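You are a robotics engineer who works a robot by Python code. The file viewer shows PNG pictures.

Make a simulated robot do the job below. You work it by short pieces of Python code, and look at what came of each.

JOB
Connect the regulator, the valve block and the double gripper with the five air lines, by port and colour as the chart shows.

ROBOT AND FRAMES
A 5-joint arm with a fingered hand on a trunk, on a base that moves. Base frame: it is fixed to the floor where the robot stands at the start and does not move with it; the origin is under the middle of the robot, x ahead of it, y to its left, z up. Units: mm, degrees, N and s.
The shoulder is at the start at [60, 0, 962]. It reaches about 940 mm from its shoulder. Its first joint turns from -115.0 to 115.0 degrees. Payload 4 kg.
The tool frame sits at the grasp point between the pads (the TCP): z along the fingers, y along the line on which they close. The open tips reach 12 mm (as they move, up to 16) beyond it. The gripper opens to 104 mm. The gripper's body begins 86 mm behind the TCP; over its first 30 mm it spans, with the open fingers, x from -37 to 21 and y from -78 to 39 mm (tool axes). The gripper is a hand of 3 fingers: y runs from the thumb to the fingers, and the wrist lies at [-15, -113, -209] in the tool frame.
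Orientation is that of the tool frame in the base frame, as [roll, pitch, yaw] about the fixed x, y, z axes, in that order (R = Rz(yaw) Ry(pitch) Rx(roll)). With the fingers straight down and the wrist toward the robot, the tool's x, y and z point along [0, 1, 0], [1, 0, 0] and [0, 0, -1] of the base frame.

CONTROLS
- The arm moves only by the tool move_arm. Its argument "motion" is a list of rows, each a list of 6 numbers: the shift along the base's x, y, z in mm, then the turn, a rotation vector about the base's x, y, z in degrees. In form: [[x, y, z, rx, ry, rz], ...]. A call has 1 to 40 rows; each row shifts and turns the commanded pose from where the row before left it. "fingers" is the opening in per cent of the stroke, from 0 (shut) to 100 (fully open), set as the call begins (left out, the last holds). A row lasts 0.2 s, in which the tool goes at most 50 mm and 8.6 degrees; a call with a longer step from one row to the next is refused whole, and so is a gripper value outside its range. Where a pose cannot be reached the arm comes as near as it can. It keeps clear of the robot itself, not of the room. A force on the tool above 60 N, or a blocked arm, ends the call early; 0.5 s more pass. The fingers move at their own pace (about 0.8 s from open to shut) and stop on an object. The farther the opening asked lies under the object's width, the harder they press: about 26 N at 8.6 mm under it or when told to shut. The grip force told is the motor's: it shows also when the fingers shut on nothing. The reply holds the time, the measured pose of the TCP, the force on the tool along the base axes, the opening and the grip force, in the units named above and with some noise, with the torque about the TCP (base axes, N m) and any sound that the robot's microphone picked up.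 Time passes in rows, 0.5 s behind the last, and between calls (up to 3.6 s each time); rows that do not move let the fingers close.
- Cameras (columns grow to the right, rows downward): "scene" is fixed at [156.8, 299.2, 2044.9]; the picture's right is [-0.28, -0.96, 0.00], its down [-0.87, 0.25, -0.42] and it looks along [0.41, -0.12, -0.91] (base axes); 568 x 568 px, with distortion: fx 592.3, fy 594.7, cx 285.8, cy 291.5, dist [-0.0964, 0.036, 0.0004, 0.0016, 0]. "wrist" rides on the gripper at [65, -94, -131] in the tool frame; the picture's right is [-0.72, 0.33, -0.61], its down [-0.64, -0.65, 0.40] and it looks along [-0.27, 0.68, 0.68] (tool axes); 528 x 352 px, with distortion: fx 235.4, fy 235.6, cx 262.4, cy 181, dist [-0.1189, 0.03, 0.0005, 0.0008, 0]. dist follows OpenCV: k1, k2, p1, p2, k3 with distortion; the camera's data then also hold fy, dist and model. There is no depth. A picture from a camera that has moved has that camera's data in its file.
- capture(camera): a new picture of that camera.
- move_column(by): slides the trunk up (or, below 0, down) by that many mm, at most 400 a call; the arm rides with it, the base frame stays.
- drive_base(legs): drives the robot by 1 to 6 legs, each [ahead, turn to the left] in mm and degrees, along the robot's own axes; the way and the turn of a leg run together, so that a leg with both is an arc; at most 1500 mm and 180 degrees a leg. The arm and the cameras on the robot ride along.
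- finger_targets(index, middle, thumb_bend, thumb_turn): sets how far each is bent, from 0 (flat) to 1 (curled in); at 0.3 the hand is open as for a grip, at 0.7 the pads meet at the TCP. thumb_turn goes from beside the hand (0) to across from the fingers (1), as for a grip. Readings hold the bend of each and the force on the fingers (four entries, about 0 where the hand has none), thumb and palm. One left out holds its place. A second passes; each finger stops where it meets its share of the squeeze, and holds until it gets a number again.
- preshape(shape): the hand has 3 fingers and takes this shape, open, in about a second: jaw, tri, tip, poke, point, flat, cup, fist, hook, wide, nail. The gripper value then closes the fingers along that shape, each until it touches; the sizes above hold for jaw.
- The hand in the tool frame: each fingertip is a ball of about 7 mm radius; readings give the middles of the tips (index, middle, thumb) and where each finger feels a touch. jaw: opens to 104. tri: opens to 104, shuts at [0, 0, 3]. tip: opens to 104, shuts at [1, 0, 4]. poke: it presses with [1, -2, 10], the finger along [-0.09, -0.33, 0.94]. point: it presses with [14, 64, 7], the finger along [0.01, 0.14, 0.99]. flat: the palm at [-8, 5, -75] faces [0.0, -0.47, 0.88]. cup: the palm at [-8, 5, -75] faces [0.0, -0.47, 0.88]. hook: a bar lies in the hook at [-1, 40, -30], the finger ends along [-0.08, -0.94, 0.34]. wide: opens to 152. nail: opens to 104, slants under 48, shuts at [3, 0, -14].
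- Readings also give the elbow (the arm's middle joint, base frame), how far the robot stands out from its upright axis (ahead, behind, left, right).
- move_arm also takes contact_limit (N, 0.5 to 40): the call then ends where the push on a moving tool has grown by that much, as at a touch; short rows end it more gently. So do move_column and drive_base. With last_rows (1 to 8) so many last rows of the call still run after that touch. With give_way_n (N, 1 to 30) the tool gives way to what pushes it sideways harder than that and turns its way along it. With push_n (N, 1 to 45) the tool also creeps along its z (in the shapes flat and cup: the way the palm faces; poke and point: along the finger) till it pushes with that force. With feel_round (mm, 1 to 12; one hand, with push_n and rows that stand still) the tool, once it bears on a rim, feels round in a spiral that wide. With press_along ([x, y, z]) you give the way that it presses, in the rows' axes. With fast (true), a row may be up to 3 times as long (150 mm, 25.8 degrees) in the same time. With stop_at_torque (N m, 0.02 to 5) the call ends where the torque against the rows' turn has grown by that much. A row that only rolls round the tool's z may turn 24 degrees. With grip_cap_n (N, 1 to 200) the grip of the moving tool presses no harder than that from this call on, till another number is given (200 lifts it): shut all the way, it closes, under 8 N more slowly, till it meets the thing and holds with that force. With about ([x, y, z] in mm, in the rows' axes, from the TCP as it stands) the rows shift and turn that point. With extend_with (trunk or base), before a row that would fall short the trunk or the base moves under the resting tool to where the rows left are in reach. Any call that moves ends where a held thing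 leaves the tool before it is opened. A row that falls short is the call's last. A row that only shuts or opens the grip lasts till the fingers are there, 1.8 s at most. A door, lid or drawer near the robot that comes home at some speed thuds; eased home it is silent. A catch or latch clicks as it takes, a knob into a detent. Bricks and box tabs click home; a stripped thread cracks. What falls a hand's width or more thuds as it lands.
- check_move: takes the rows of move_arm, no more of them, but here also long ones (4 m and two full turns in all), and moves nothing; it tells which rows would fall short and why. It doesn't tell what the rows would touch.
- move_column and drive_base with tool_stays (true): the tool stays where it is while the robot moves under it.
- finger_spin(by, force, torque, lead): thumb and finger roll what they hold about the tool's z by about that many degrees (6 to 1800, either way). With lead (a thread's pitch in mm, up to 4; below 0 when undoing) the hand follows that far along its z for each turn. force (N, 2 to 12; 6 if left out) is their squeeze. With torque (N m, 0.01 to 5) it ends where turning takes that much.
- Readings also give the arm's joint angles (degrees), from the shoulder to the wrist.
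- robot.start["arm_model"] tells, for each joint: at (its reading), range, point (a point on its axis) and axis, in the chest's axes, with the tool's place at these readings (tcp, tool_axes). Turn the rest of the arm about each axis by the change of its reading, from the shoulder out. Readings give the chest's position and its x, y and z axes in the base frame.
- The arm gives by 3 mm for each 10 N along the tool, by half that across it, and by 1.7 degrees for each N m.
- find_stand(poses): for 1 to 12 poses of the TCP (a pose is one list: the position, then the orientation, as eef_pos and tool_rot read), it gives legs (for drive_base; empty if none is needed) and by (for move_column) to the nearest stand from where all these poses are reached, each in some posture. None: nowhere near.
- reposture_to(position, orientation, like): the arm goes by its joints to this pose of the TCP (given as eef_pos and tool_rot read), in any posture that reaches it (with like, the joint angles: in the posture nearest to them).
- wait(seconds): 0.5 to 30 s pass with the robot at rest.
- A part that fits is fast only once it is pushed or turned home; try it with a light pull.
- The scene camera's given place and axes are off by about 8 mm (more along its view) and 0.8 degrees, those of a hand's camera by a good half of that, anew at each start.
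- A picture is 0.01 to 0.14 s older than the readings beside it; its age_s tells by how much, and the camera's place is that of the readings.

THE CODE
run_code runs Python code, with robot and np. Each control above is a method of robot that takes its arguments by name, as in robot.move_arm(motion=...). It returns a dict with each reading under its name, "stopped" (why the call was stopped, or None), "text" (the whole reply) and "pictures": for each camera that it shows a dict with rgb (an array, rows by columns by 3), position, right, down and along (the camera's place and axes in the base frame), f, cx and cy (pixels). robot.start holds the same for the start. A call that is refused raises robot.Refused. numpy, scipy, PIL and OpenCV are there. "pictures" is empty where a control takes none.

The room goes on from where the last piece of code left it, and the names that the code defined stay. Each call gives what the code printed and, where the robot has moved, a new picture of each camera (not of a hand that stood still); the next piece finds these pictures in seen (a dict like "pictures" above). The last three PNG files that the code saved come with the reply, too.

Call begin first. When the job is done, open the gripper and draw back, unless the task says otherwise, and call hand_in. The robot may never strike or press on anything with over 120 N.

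Request:
begin()

```text
The code runs in /workdir/runs/start0.
clock: 0.0
eef_pos: [221.6, 480.2, 1202.4]
tool_rot: [-179.9, -0.4, 159.1]
contact_force: [-0.3, 0.7, -0.3]
ft_torque: [-0.01, -0.01, -0.01]
opening: 103.8
gripper_force: 0.0
shape: jaw
bend: [0.3, 0.3, 0.3, 0.97]
finger forces: [0.0, 0.0, 0.0, 0.0, 0.1, 0.0]
fingertips: [[5.0, 57.8, 3.3], [-11.0, 59.3, 4.3], [-0.4, -59.5, 2.2]]
joint angles: [-69.6, 2.5, 0.0, 75.1, 0.0, 65.4, 0.7]
elbow: [77.5, 51.7, 1299.2]
trunk travel left (down, up): [-475.0, 515.0]
robot x, y, heading: [-1.6, 2.1, 0.1]
stands out: [286.0, 286.0, 548.0, 326.0]
chest position: [-0.2, 0.8, 961.2]
chest axes: [[1.0, 0.0, 0.0], [0.0, 1.0, -0.0002], [0.0, 0.0002, 1.0]]
at 0 s; pictures: scene, wrist
```

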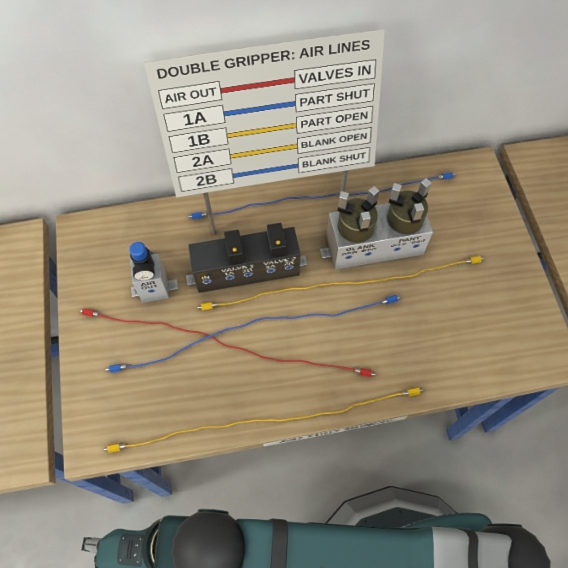

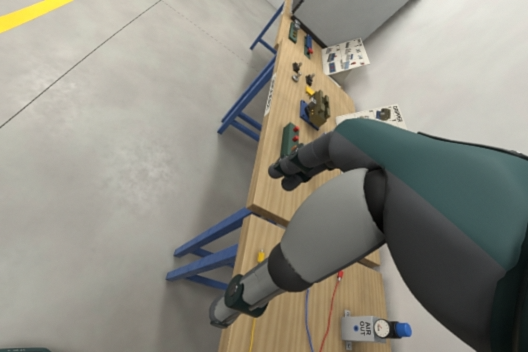

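```python
import numpy as np, cv2, json
from PIL import Image
s=robot.start
for k,v in s.items():
    if k not in('pictures','text'): print(k,v)
for c,p in s['pictures'].items():
    print(c,{k:v for k,v in p.items() if k!='rgb'})
im=Image.fromarray(s['pictures']['scene']['rgb'])
im.crop((40,130,568,480)).resize((1584,1050),Image.LANCZOS).save('a.png')
im.crop((110,170,450,320)).resize((1700,750),Image.LANCZOS).save('b.png')
```

```text
stopped None
clock 0.0
eef_pos [221.6, 480.2, 1202.4]
tool_rot [-179.9, -0.4, 159.1]
contact_force [-0.3, 0.7, -0.3]
ft_torque [-0.01, -0.01, -0.01]
opening 103.8
gripper_force 0.0
shape jaw
bend [0.3, 0.3, 0.3, 0.97]
finger forces [0.0, 0.0, 0.0, 0.0, 0.1, 0.0]
fingertips [[5.0, 57.8, 3.3], [-11.0, 59.3, 4.3], [-0.4, -59.5, 2.2]]
joint angles [-69.6, 2.5, 0.0, 75.1, 0.0, 65.4, 0.7]
elbow [77.5, 51.7, 1299.2]
trunk travel left (down, up) [-475.0, 515.0]
robot x, y, heading [-1.6, 2.1, 0.1]
stands out [286.0, 286.0, 548.0, 326.0]
chest position [-0.2, 0.8, 961.2]
chest axes [[1.0, 0.0, 0.0], [0.0, 1.0, -0.0002], [0.0, 0.0002, 1.0]]
arm_model {'at': [-69.62, 2.49, 0.0, 75.13, 0.0, 65.39, 0.7], 'range': [[-112.0, 112.0], [-18.0, 155.0], [0.0, 0.0], [2.0, 147.0], [0.0, 0.0], [-115.0, 115.0], [-172.0, 172.0]], 'point': [[60.0, -0.1, -99.9], [60.0, -0.2, 0.1], [61.6, 4.0, 101.8], [78.2, 48.6, 337.5], [114.0, 145.0, 398.3], [196.0, 365.8, 450.1], [210.7, 405.3, 394.2]], 'axis': [[0.0, 0.0002, -1.0], [-0.9374, 0.3483, 0.0001], [0.0, 0.0, 0.0], [-0.9374, 0.3483, 0.0001], [0.0, 0.0, 0.0], [-0.9374, 0.3483, 0.0001], [0.2096, 0.5642, -0.7986]], 'slides': [False, False, False, False, False, False, False], 'tcp': [221.0, 477.7, 241.0], 'tool_axes': [[-0.9339, 0.3575, 0.0075], [0.3575, 0.9339, 0.0], [-0.007, 0.0026, -1.0]]}
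scene {'position': array([ 156.8,  299.2, 2044.9]), 'right': array([-0.2756, -0.9613,  0.    ]), 'down': array([-0.8704,  0.2495, -0.4245]), 'along': array([ 0.408 , -0.117 , -0.9054]), 'f': 592.3, 'cx': 285.8, 'cy': 291.5, 'fy': 594.7, 'dist': array([-0.0964,  0.036 ,  0.0004,  0.0016,  0.    ]), 'model': 'radial', 'age_s': 0.051}
wrist {'position': array([ 128.3,  412.8, 1333.6]), 'right': array([0.7925, 0.0455, 0.6082]), 'down': array([ 0.3617, -0.8379, -0.4087]), 'along': array([ 0.491 ,  0.5439, -0.6804]), 'f': 235.4, 'cx': 262.4, 'cy': 181.0, 'fy': 235.6, 'dist': array([-0.1189,  0.03  ,  0.0005,  0.0008,  0.    ]), 'model': 'radial', 'age_s': 0.017}
at 0 s; pictures: a.png, b.png
```

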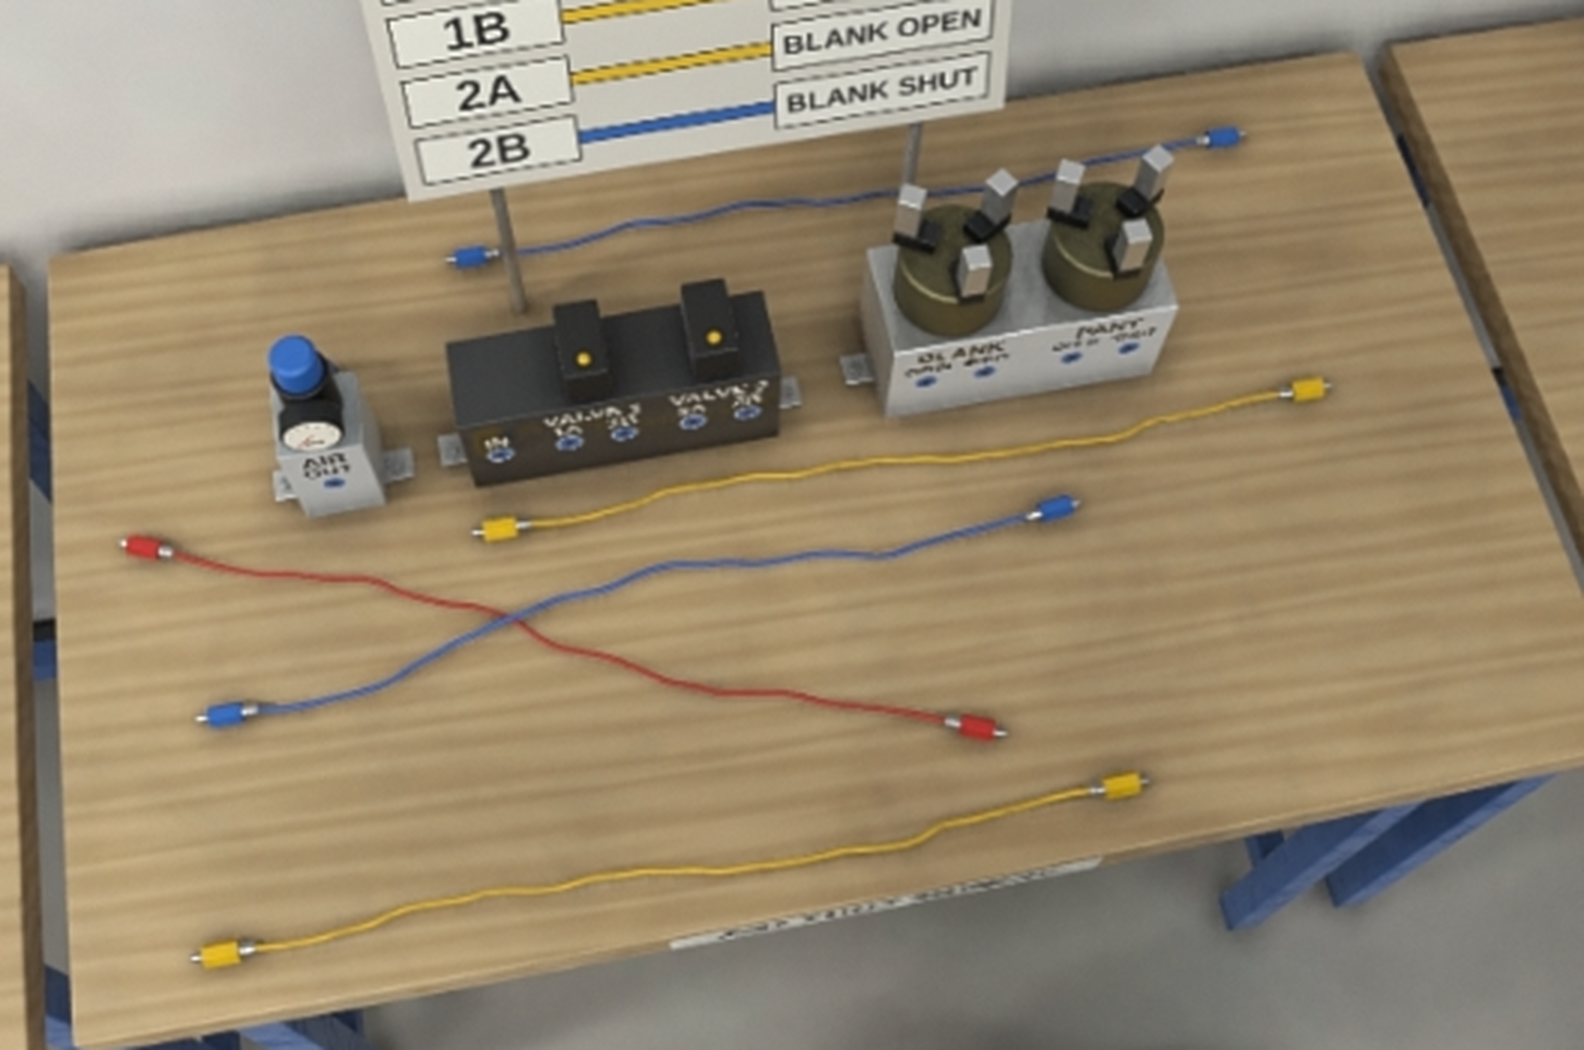

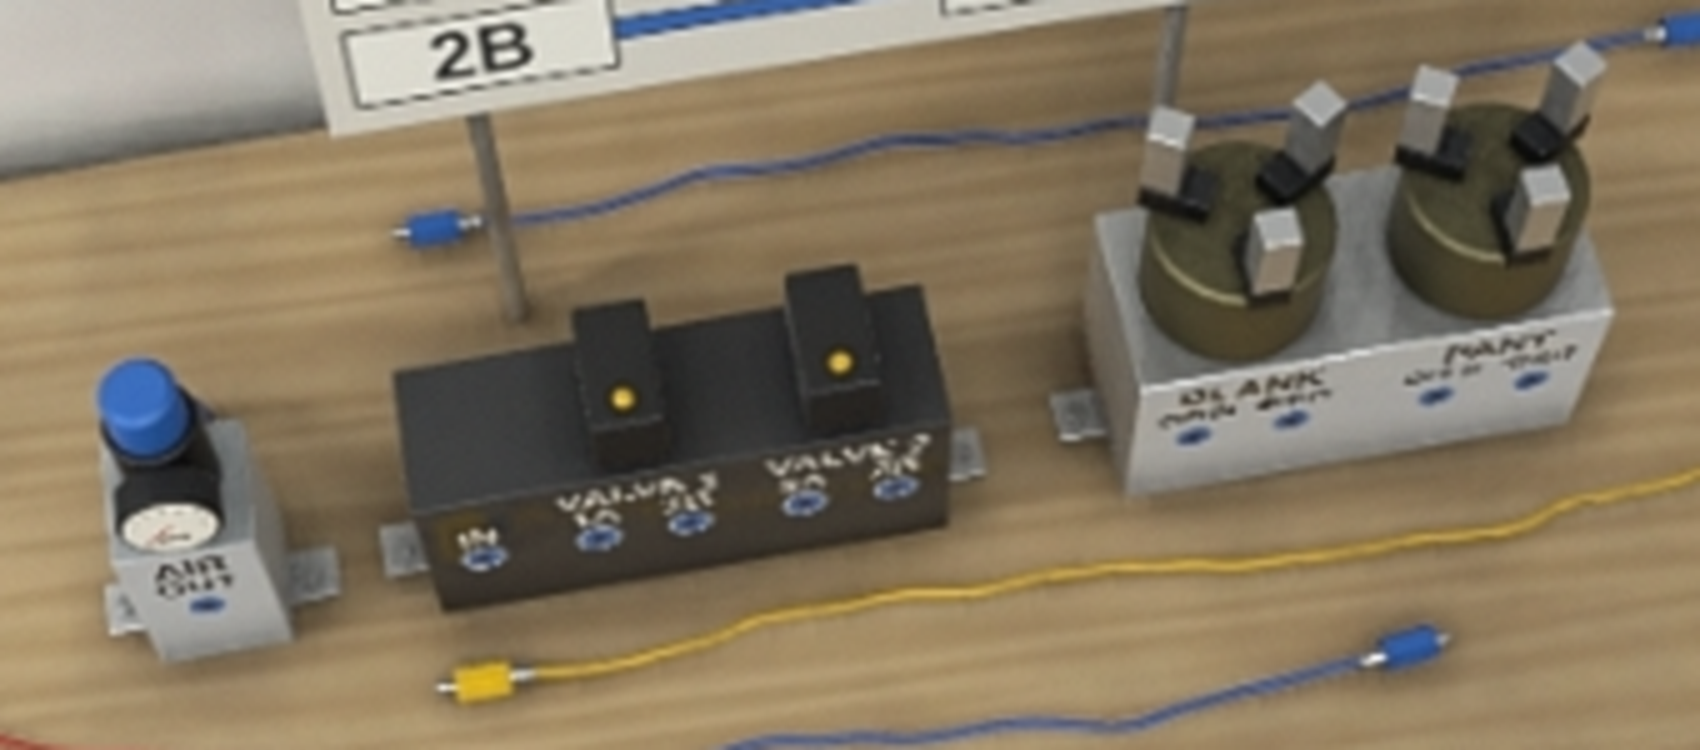

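```python
from scipy.spatial.transform import Rotation as Rot
from scipy.optimize import least_squares
np.set_printoptions(precision=2,suppress=True,linewidth=150)
def Kof(p): return np.array([[p['f'],0,p['cx']],[0,p['fy'],p['cy']],[0,0,1.]])
def Rc(p):
    M=np.array([p['right'],p['down'],p['along']]).T
    u,_,vt=np.linalg.svd(M); return u@vt
def ray(p,uv):
    n=cv2.undistortPointsIter(np.array([[uv]],float),Kof(p),np.array(p['dist'],float),None,None,(3,100,1e-9))[0,0]
    d=Rc(p)@np.array([n[0],n[1],1]); return np.array(p['position'],float),d/np.linalg.norm(d)
def proj(p,X):
    X=np.atleast_2d(np.array(X,float)); Y=(X-p['position'])@Rc(p)
    return cv2.projectPoints(Y,np.zeros(3),np.zeros(3),Kof(p),np.array(p['dist'],float))[0][:,0]
def onz(p,uv,z):
    o,d=ray(p,uv); return o+d*(z-o[2])/d[2]
def tri(obs):
    A=np.zeros((3,3));b=np.zeros(3);rs=[ray(p,uv) for p,uv in obs]
    for o,d in rs:
        M=np.eye(3)-np.outer(d,d);A+=M;b+=M@o
    X=np.linalg.solve(A,b)
    return X,[float(np.linalg.norm(np.cross(X-o,d))) for o,d in rs]
S0=s['pictures']['scene'];W0=s['pictures']['wrist']
print(tri([(S0,(151.5,291)),(W0,(356,328))]))
print(tri([(S0,(87.5,312)),(W0,(340,275))]))
print(tri([(S0,(113,448)),(W0,(261,257))]))
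Image.fromarray(W0['rgb']).resize((1584,1056),Image.LANCZOS).save('a.png')
```

```text
(array([731.03, 420.08, 941.73]), [3.5294613964639208, 3.52946139646388])
(array([742.96, 563.83, 900.16]), [5.865110199191617, 5.865110199191238])
(array([445.32, 558.3 , 904.32]), [3.605348480670764, 3.6053484806706866])
at 0 s; pictures: a.png
```

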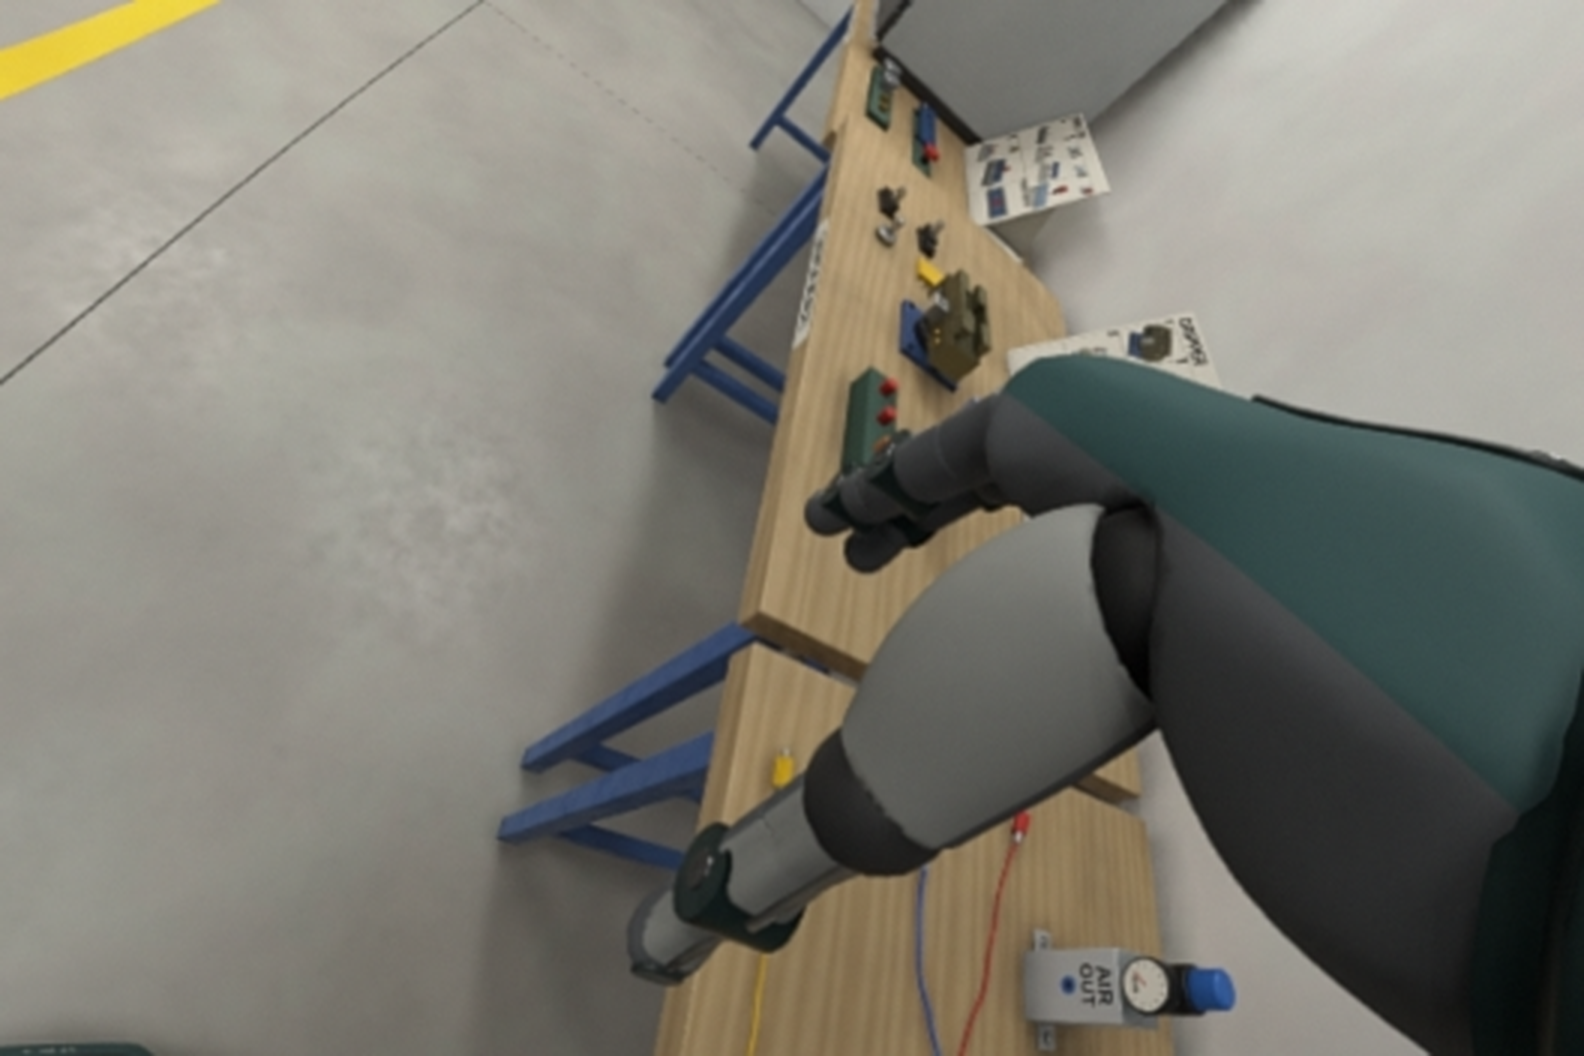

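```python
def ortho(p,z,x0=330,x1=1150,y0=-600,y1=700,sc=1.2,grid=100,fn='a.png'):
    H=int((x1-x0)*sc);W=int((y1-y0)*sc)
    xs=x1-np.arange(H)/sc; ys=y1-np.arange(W)/sc
    X=np.stack(list(np.meshgrid(xs,ys,indexing='ij'))+[np.full((H,W),z)],-1).reshape(-1,3)
    Y=(X-p['position'])@Rc(p); n=Y[:,:2]/Y[:,2:]; r2=(n**2).sum(1,keepdims=True); k1,k2,p1,p2,k3=p['dist']
    d=n*(1+k1*r2+k2*r2**2); d[:,0]+=2*p1*n[:,0]*n[:,1]+p2*(r2[:,0]+2*n[:,0]**2); d[:,1]+=p1*(r2[:,0]+2*n[:,1]**2)+2*p2*n[:,0]*n[:,1]
    uv=(d*[p['f'],p['fy']]+[p['cx'],p['cy']]); uv[Y[:,2]<1]=-100
    uv=uv.reshape(H,W,2).astype(np.float32)
    im=cv2.remap(p['rgb'],uv[...,0],uv[...,1],cv2.INTER_CUBIC)
    if grid:
        ov=im.copy()
        for x in np.arange(np.ceil(x0/grid)*grid,x1,grid):
            r=int((x1-x)*sc);cv2.line(ov,(0,r),(W,r),(255,255,255),1);cv2.putText(im,str(int(x)),(2,r-2),0,0.45,(255,0,255),1)
        for y in np.arange(np.ceil(y0/grid)*grid,y1,grid):
            c=int((y1-y)*sc);cv2.line(ov,(c,0),(c,H),(255,255,255),1);cv2.putText(im,str(int(y)),(c+2,12),0,0.45,(255,0,255),1)
        im=cv2.addWeighted(im,0.75,ov,0.25,0)
    if fn: Image.fromarray(im).save(fn)
    return im
ortho(S0,895);
def z3(x,y): return (40+x/3-0.33,130+y/3-0.33)
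for n,xy in dict(redL=(143,547),redR=(978,728),blL=(225,714),blR=(1053,510),y1L=(500,529),y1R=(1307,388),y2L=(222,954),y2R=(1122,785),b2L=(470,257),b2R=(1222,137),postL=(519,310)).items(): print(n,onz(S0,z3(*xy),900))
for n,xy in dict(air=(334,483),IN=(499,453),a1=(568,442),b1=(624,433),a2=(692,421),b2=(747,412),g1=(926,381),g2=(985,371),g3=(1071,357),g4=(1129,348)).items(): print(n,onz(S0,z3(*xy),941))
```

```text
redL [743.04 570.19 900.  ]
redR [456.46  46.12 900.  ]
blL [604.97 532.94 900.  ]
blR [592.96 -57.77 900.  ]
y1L [686.65 322.18 900.  ]
y1R [ 633.36 -273.22  900.  ]
y2L [446.13 561.54 900.  ]
y2R [392.53 -33.06 900.  ]
b2L [912.81 294.89 900.  ]
b2R [ 859.17 -300.33  900.  ]
postL [856.87 269.31 900.  ]
air [733.1  424.56 941.  ]
IN [723.88 309.37 941.  ]
a1 [718.87 261.24 941.  ]
b1 [714.87 222.05 941.  ]
a2 [710.81 174.05 941.  ]
b2 [706.99 135.18 941.  ]
g1 [695.81   6.83 941.  ]
g2 [691.93 -36.02 941.  ]
g3 [685.82 -98.95 941.  ]
g4 [ 681.32 -141.7   941.  ]
at 0 s; pictures: a.png
```

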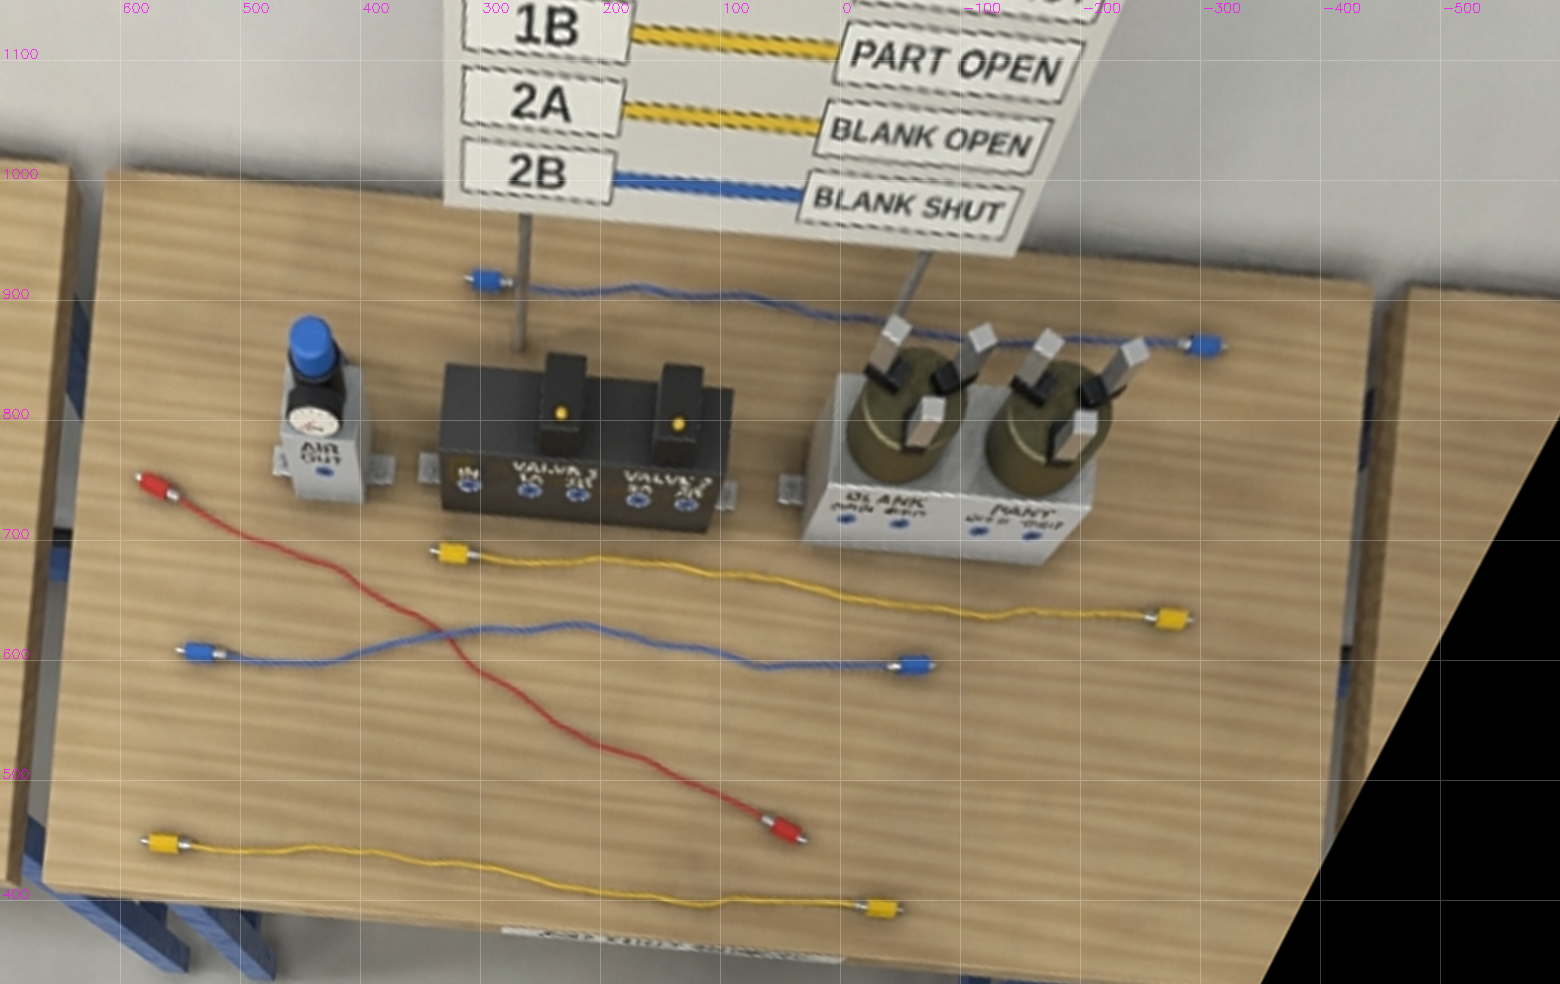

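```python
AM=s['arm_model']; JI=[0,1,3,5,6]
q_at=np.array(AM['at'])[JI]; Pj=np.array(AM['point'])[JI]; Aj=np.array(AM['axis'])[JI]; Aj/=np.linalg.norm(Aj,axis=1)[:,None]
QR=np.array(AM['range'])[JI]
T0p=np.array(AM['tcp']); T0R=np.array(AM['tool_axes']).T; u_,_,v_=np.linalg.svd(T0R); T0R=u_@v_
def rv(v): return Rot.from_rotvec(np.radians(v)).as_matrix()
def rpy(r): return Rot.from_euler('xyz',r,degrees=True).as_matrix()
def torpy(R): return Rot.from_matrix(R).as_euler('xyz',degrees=True)
def logR(R): return np.degrees(Rot.from_matrix(R).as_rotvec())
def fk_chest(q,full=False):
    R=np.eye(3);t=np.zeros(3);pts=[]
    for i in range(5):
        pts.append(R@Pj[i]+t)
        Ri=rv(Aj[i]*(q[i]-q_at[i])); t=R@(Pj[i]-Ri@Pj[i])+t; R=R@Ri
    return (R@T0p+t,R@T0R,pts) if full else (R@T0p+t,R@T0R)
ST={'r':s}
def chest(r=None):
    r=r or ST['r']; M=np.array(r['chest axes']).T; u,_,v=np.linalg.svd(M)
    return np.array(r['chest position']),u@v
def fk(q,ch=None):
    cp,cR=ch or chest(); p,R=fk_chest(q); return cp+cR@p,cR@R
def qnow(r=None): return np.array((r or ST['r'])['joint angles'])[JI]
def pose(r=None):
    r=r or ST['r']; return np.array(r['eef_pos']),rpy(r['tool_rot'])
print(fk(qnow())[0],pose()[0], T0R.T@Aj[4], T0R.T@(Pj[3]-T0p), T0R.T@(Pj[4]-T0p))
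for q in ([0,0,0,0,0],[0,90,0,0,0],[0,0,90,0,0],[0,2.5,75.1,65.4,0]):
    p,R,pts=fk_chest(q,True); print(q,p,R.T.ravel(),np.array(pts[1:4]).ravel())
qa=qnow(); qb=qa.copy(); qb[0]=-25
rows=[];pp,RR=fk(qa)
for t in np.linspace(0,1,9)[1:]:
    p,R=fk(qa+(qb-qa)*t); rows.append(list(p-pp)+list(logR(R@RR.T)));pp,RR=p,R
print(np.array(rows))
r=robot.check_move(motion=rows); print(r)
```

```text
[ 220.99  478.54 1202.23] [ 221.6  480.2 1202.4] [-0.   0.6  0.8] [ -15.09 -113.45 -209.21] [ -15.12  -71.3  -153.31]
[0, 0, 0, 0, 0] [ 95.3   14.76 929.45] [-0.   1.   0.  -0.8 -0.   0.6  0.6 -0.   0.8] [ 59.93  -0.15   0.1   97.36  -0.26 339.44  59.99  -0.27 694.08]
[0, 90, 0, 0, 0] [989.27  14.94 -35.27] [ 0.   1.   0.   0.6 -0.   0.8  0.8  0.  -0.6] [ 59.93  -0.15   0.1  399.26  -0.19 -37.34 753.91  -0.15   0.03]
[0, 0, 90, 0, 0] [687.37  14.86 341.51] [ 0.   1.   0.   0.6 -0.   0.8  0.8  0.  -0.6] [ 59.93  -0.15   0.1   97.36  -0.26 339.44 452.01  -0.22 376.81]
[0, 2.5, 75.1, 65.4, 0] [563.93  14.89 240.92] [ 0.  1.  0.  1. -0. -0. -0.  0. -1.] [ 59.93  -0.15   0.1  112.13  -0.26 337.48 450.48  -0.24 450.14]
[[ 45.66 -17.92   0.     0.    -0.    -5.58]
 [ 43.7  -22.27   0.     0.    -0.    -5.57]
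 [ 41.33 -26.41   0.     0.    -0.    -5.57]
 [ 38.57 -30.3    0.     0.    -0.    -5.57]
 [ 35.45 -33.91   0.     0.    -0.    -5.58]
 [ 31.99 -37.19   0.     0.    -0.    -5.58]
 [ 28.22 -40.12   0.     0.    -0.    -5.57]
 [ 24.19 -42.67   0.    -0.    -0.    -5.58]]
{'stopped': None, 'text': 'every row is in reach\nfingertips at the last pose, as now bent (base frame): [[560.0, 257.0, 1200.0], [568.0, 242.0, 1199.0], [456.0, 203.0, 1201.0]]', 'every row is in reach': '', 'fingertips at the last pose, as now bent (base frame)': [[560.0, 257.0, 1200.0], [568.0, 242.0, 1199.0], [456.0, 203.0, 1201.0]], 'pictures': {}}
at 0 s; pictures: scene, wrist
```

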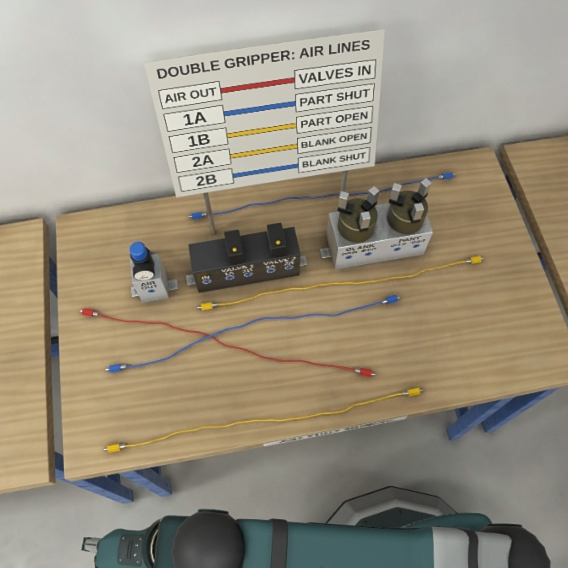

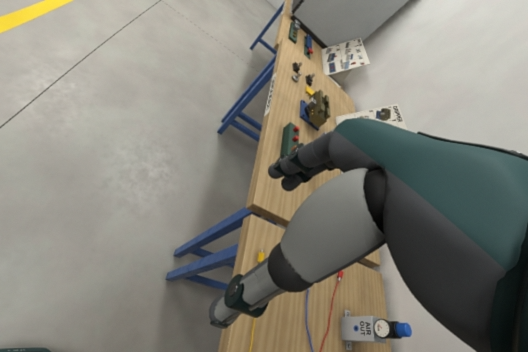

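```python
def ik(p,pitch,roll,ch=None,q0=None):
    ch=ch or chest()
    if q0 is None:
        l=ch[1].T@(np.array(p)-ch[0])-[60,0,0]; q0=[-np.degrees(np.arctan2(l[1],l[0])),30,75]
    f=lambda x: fk([x[0],x[1],x[2],pitch-x[1]-x[2],roll],ch)[0]-p
    r=least_squares(f,np.array(q0[:3],float),bounds=([-200,-90,2],[200,170,170]))
    x=r.x; return np.array([x[0],x[1],x[2],pitch-x[1]-x[2],roll]),float(np.linalg.norm(r.fun))
def qok(q,m=0): return bool(np.all(q>=QR[:,0]+m) and np.all(q<=QR[:,1]-m))
LOG=[]
def upd(r,show=True):
    ST['r']=r; LOG.append({k:v for k,v in r.items() if k!='pictures'})
    if r.get('pictures'): ST['pics']=r['pictures']
    if show: print('t',r['clock'],'pos',r['eef_pos'],'rot',r['tool_rot'],'F',r['contact_force'],'open',r['opening'],r['gripper_force'],'q',qnow(r),'stop:',r['stopped'])
    return r
def rows_of(poses,p0,R0):
    rows=[]
    for p,R in poses:
        rows.append([float(v) for v in list(p-p0)+list(logR(R@R0.T))]);p0,R0=p,R
    return rows
def run_rows(rows,show=True,**kw):
    for i in range(0,len(rows),40):
        r=upd(robot.move_arm(motion=rows[i:i+40],**kw),show)
        if r['stopped']: print(r['text']);break
    return r
def plan(p,pitch,roll,step=35,astep=7):
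    qa=qnow(); pa,Ra=fk(qa); pm,Rm=pose(); off=pm-pa
    p=np.array(p,float); pi0=qa[1]+qa[2]+qa[3]
    qb,e=ik(p-off,pitch,roll)
    assert e<1 and qok(qb),('unreachable',qb,e)
    n=max(1,int(np.ceil(max(np.linalg.norm(p-pm)/step,(abs(pitch-pi0)+abs(roll-qa[4])+abs(qb[0]-qa[0]))/astep))))
    while True:
        poses=[];q=qa
        for t in np.linspace(0,1,n+1)[1:]:
            q,e=ik(pa+(p-off-pa)*t,pi0+(pitch-pi0)*t,qa[4]+(roll-qa[4])*t,q0=q); assert e<1 and qok(q,-0.5),('path',t,q,e)
            poses.append(fk(q))
        rows=rows_of(poses,pa,Ra)
        if np.linalg.norm(np.array(rows)[:,3:],axis=1).max()<8.4: return rows
        n+=2
def goto(p,pitch,roll,step=35,astep=7,**kw): return run_rows(plan(p,pitch,roll,step,astep),**kw)
def show(p,fn='a.png',sc=3,box=None):
    im=Image.fromarray(p['rgb'])
    if box: im=im.crop(box)
    im.resize((int(im.width*sc),int(im.height*sc)),Image.LANCZOS).save(fn)
r=run_rows(rows)
r=goto([560,240,1080],143,0)
print(r['text'])
show(r['pictures']['wrist'])
```

```text
t 2.2 pos [509.4, 228.7, 1201.6] rot [-179.9, -0.7, 114.3] F [0.0, 0.4, 1.5] open 103.8 0.0 q [-25.2   2.7  75.   65.5   0.9] stop: None
t 3.6 pos [564.4, 236.4, 1081.3] rot [179.7, 0.2, 114.0] F [0.0, -0.1, -0.3] open 103.4 0.0 q [-23.6   8.1  88.3  46.2  -0.5] stop: None
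clock: 3.6
eef_pos: [564.4, 236.4, 1081.3]
tool_rot: [179.7, 0.2, 114.0]
contact_force: [0.0, -0.1, -0.3]
ft_torque: [0.01, 0.01, -0.01]
opening: 103.4
gripper_force: 0.0
shape: jaw
bend: [0.3, 0.3, 0.3, 0.97]
finger forces: [0.0, 0.0, 0.0, 0.0, 0.0, 0.0]
fingertips: [[5.0, 57.8, 3.3], [-11.0, 59.3, 4.3], [-0.4, -59.5, 2.2]]
joint angles: [-23.6, 8.1, 0.0, 88.3, 0.0, 46.2, -0.5]
elbow: [138.0, 35.5, 1294.0]
joints allow a turn about the tool's z of: [0.0, 0.0]
trunk travel left (down, up): [-475.0, 515.0]
robot x, y, heading: [-1.6, 2.1, 0.1]
stands out: [641.0, 286.0, 326.0, 326.0]
chest position: [-0.1, 0.7, 961.2]
chest axes: [[1.0, 0.0, -0.0002], [0.0, 1.0, -0.0001], [0.0002, 0.0001, 1.0]]
Traceback (most recent call last):
  File "code5", line 48, in <module>
    show(r['pictures']['wrist'])
         ~~~~~~~~~~~~~^^^^^^^^^
KeyError: 'wrist'
at 4 s; pictures: scene, wrist
```

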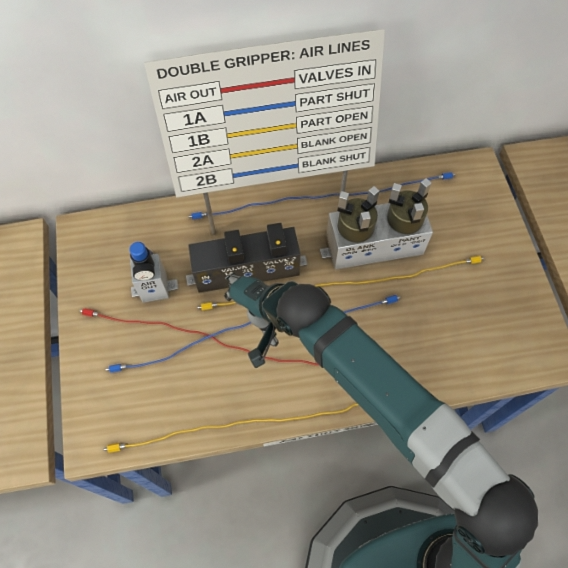

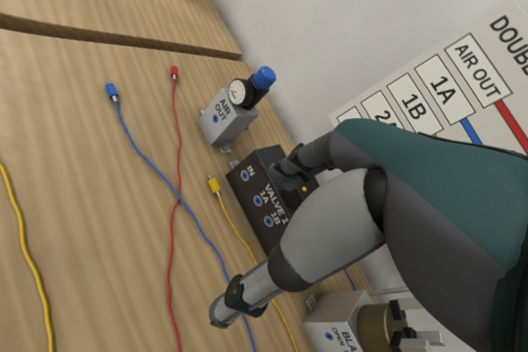

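```python
PIC={}
def cap(cam='wrist',name=None):
    r=robot.capture(camera=cam); p=r['pictures'][cam]
    if 'eef_pos' in r:
        p['pose']=pose(r); p['r']={k:v for k,v in r.items() if k!='pictures'}
    if name: PIC[name]=p
    return p
r=robot.capture(camera='wrist'); print(r['text'], r.keys())
r=upd(robot.wait(seconds=0.5))
p=cap('wrist','v1'); print({k:v for k,v in p.items() if k not in('rgb','r')})
r=goto([600,60,1010],143,0)
r=upd(robot.wait(seconds=0.5))
p=cap('wrist','v2'); show(p,'a.png')
```

```text
taken dict_keys(['stopped', 'text', 'taken', 'pictures'])
t 4.1 pos [564.2, 236.4, 1081.4] rot [179.7, 0.2, 114.0] F [1.1, -0.7, -0.5] open 103.4 0.0 q [-23.6   8.1  88.3  46.3  -0.5] stop: None
{'position': array([ 450.8,  257.3, 1211.6]), 'right': array([ 0.59, -0.52,  0.62]), 'down': array([-0.33, -0.85, -0.4 ]), 'along': array([ 0.74,  0.03, -0.67]), 'f': 235.4, 'cx': 262.4, 'cy': 181.0, 'fy': 235.6, 'dist': array([-0.12,  0.03,  0.  ,  0.  ,  0.  ]), 'model': 'radial', 'age_s': 0.027}
t 5.9 pos [599.7, 64.2, 1012.9] rot [-180.0, -0.3, 94.7] F [0.2, 0.2, 0.2] open 103.4 0.0 q [ -5.1   7.3 100.5  35.2   0.5] stop: None
t 6.4 pos [599.7, 64.3, 1012.8] rot [-180.0, -0.3, 94.7] F [0.3, -0.8, 0.2] open 103.4 0.0 q [ -5.1   7.3 100.5  35.2   0.4] stop: None
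at 6 s; pictures: scene, wrist, a.png
```

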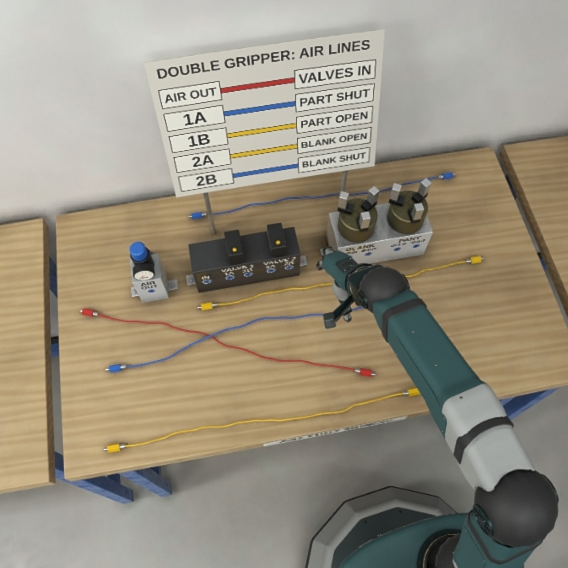

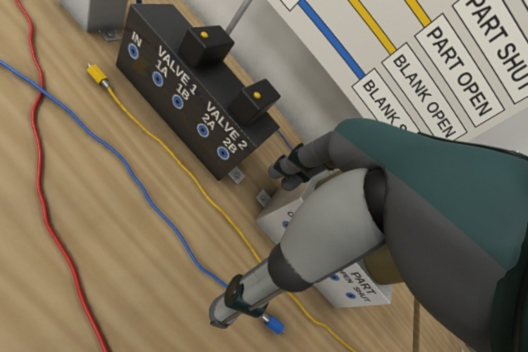

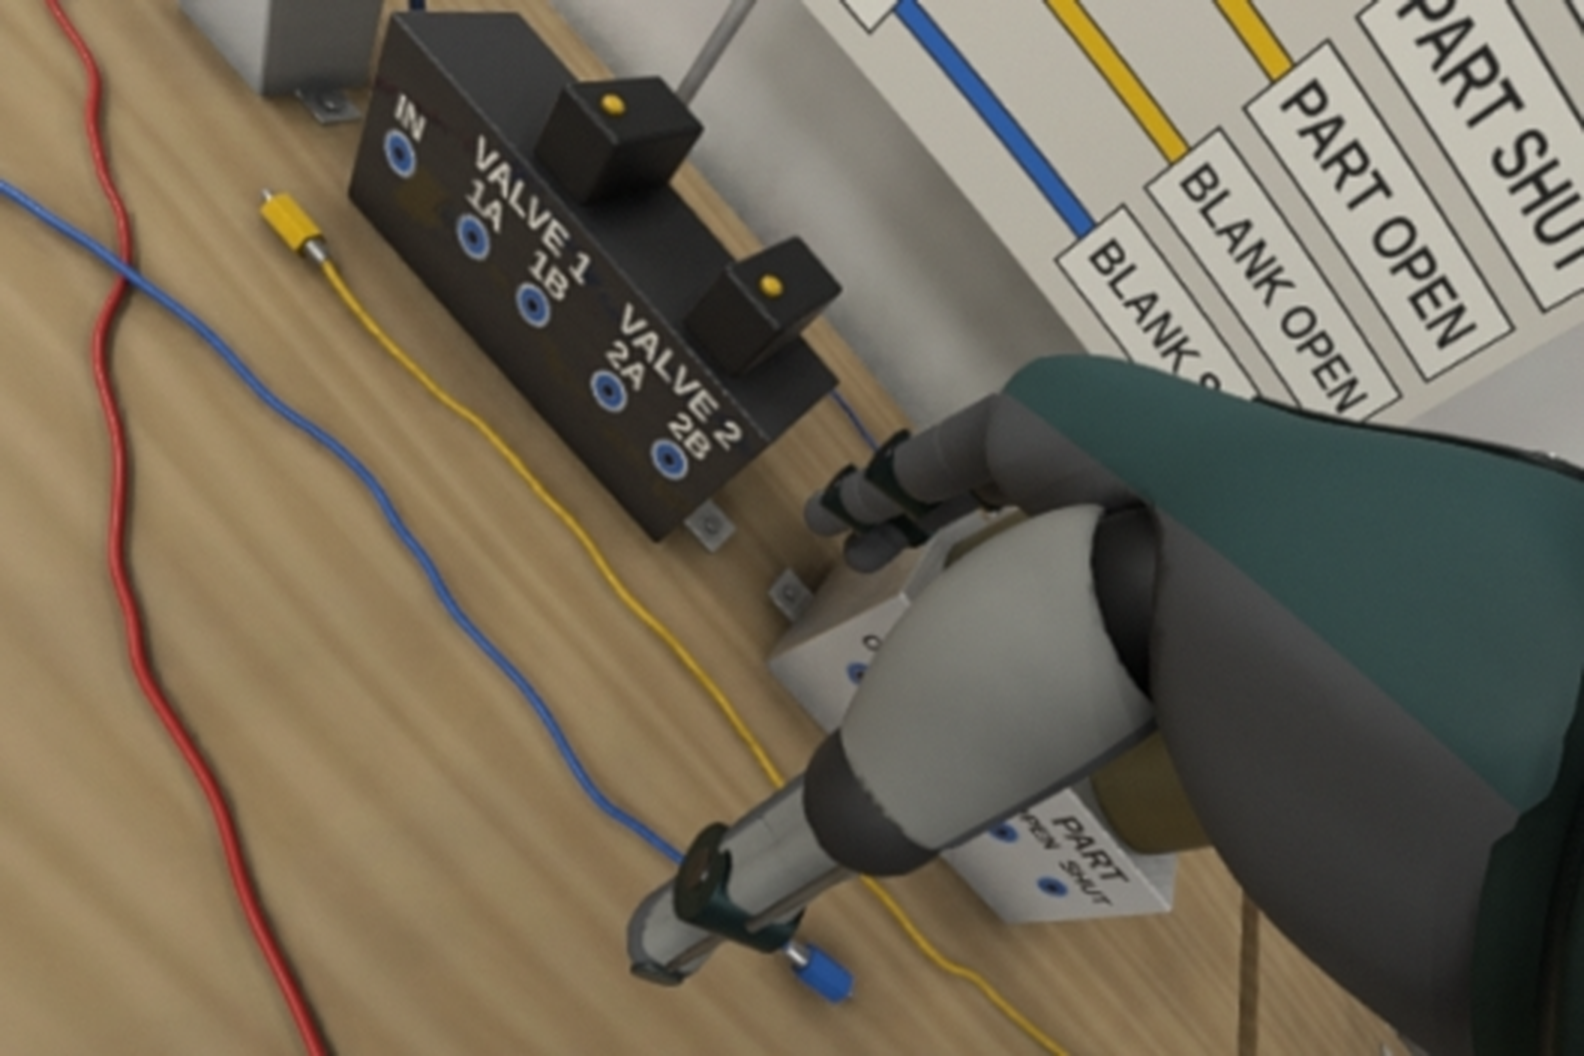

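```python
def cap(cam='wrist',name=None):
    p=robot.capture(camera=cam)['pictures'][cam]; p['pose']=pose(); p['r']={k:v for k,v in ST['r'].items() if k!='pictures'}
    if name: PIC[name]=p
    return p
PIC['v2']['pose']=pose(); PIC['v2']['r']=LOG[-1]
PIC['v1']['pose']=pose(LOG[2]); PIC['v1']['r']=LOG[2]
r=goto([575,-130,985],135,0)
p=cap('wrist','v3'); show(p,'a.png')
r=goto([570,-110,940],135,0)
p=cap('wrist','v4'); show(p,'b.png')
```

```text
t 8.2 pos [575.0, -133.2, 984.4] rot [171.9, 0.1, 74.0] F [0.0, -0.8, -0.4] open 103.4 0.1 q [ 16.1   2.8 113.3  18.9  -0.1] stop: None
t 9.1 pos [570.1, -110.6, 939.9] rot [171.9, 0.2, 76.3] F [0.1, -0.5, 0.3] open 103.4 0.1 q [ 13.9   4.5 119.4  11.   -0.3] stop: None
at 9 s; pictures: scene, wrist, a.png, b.png
```

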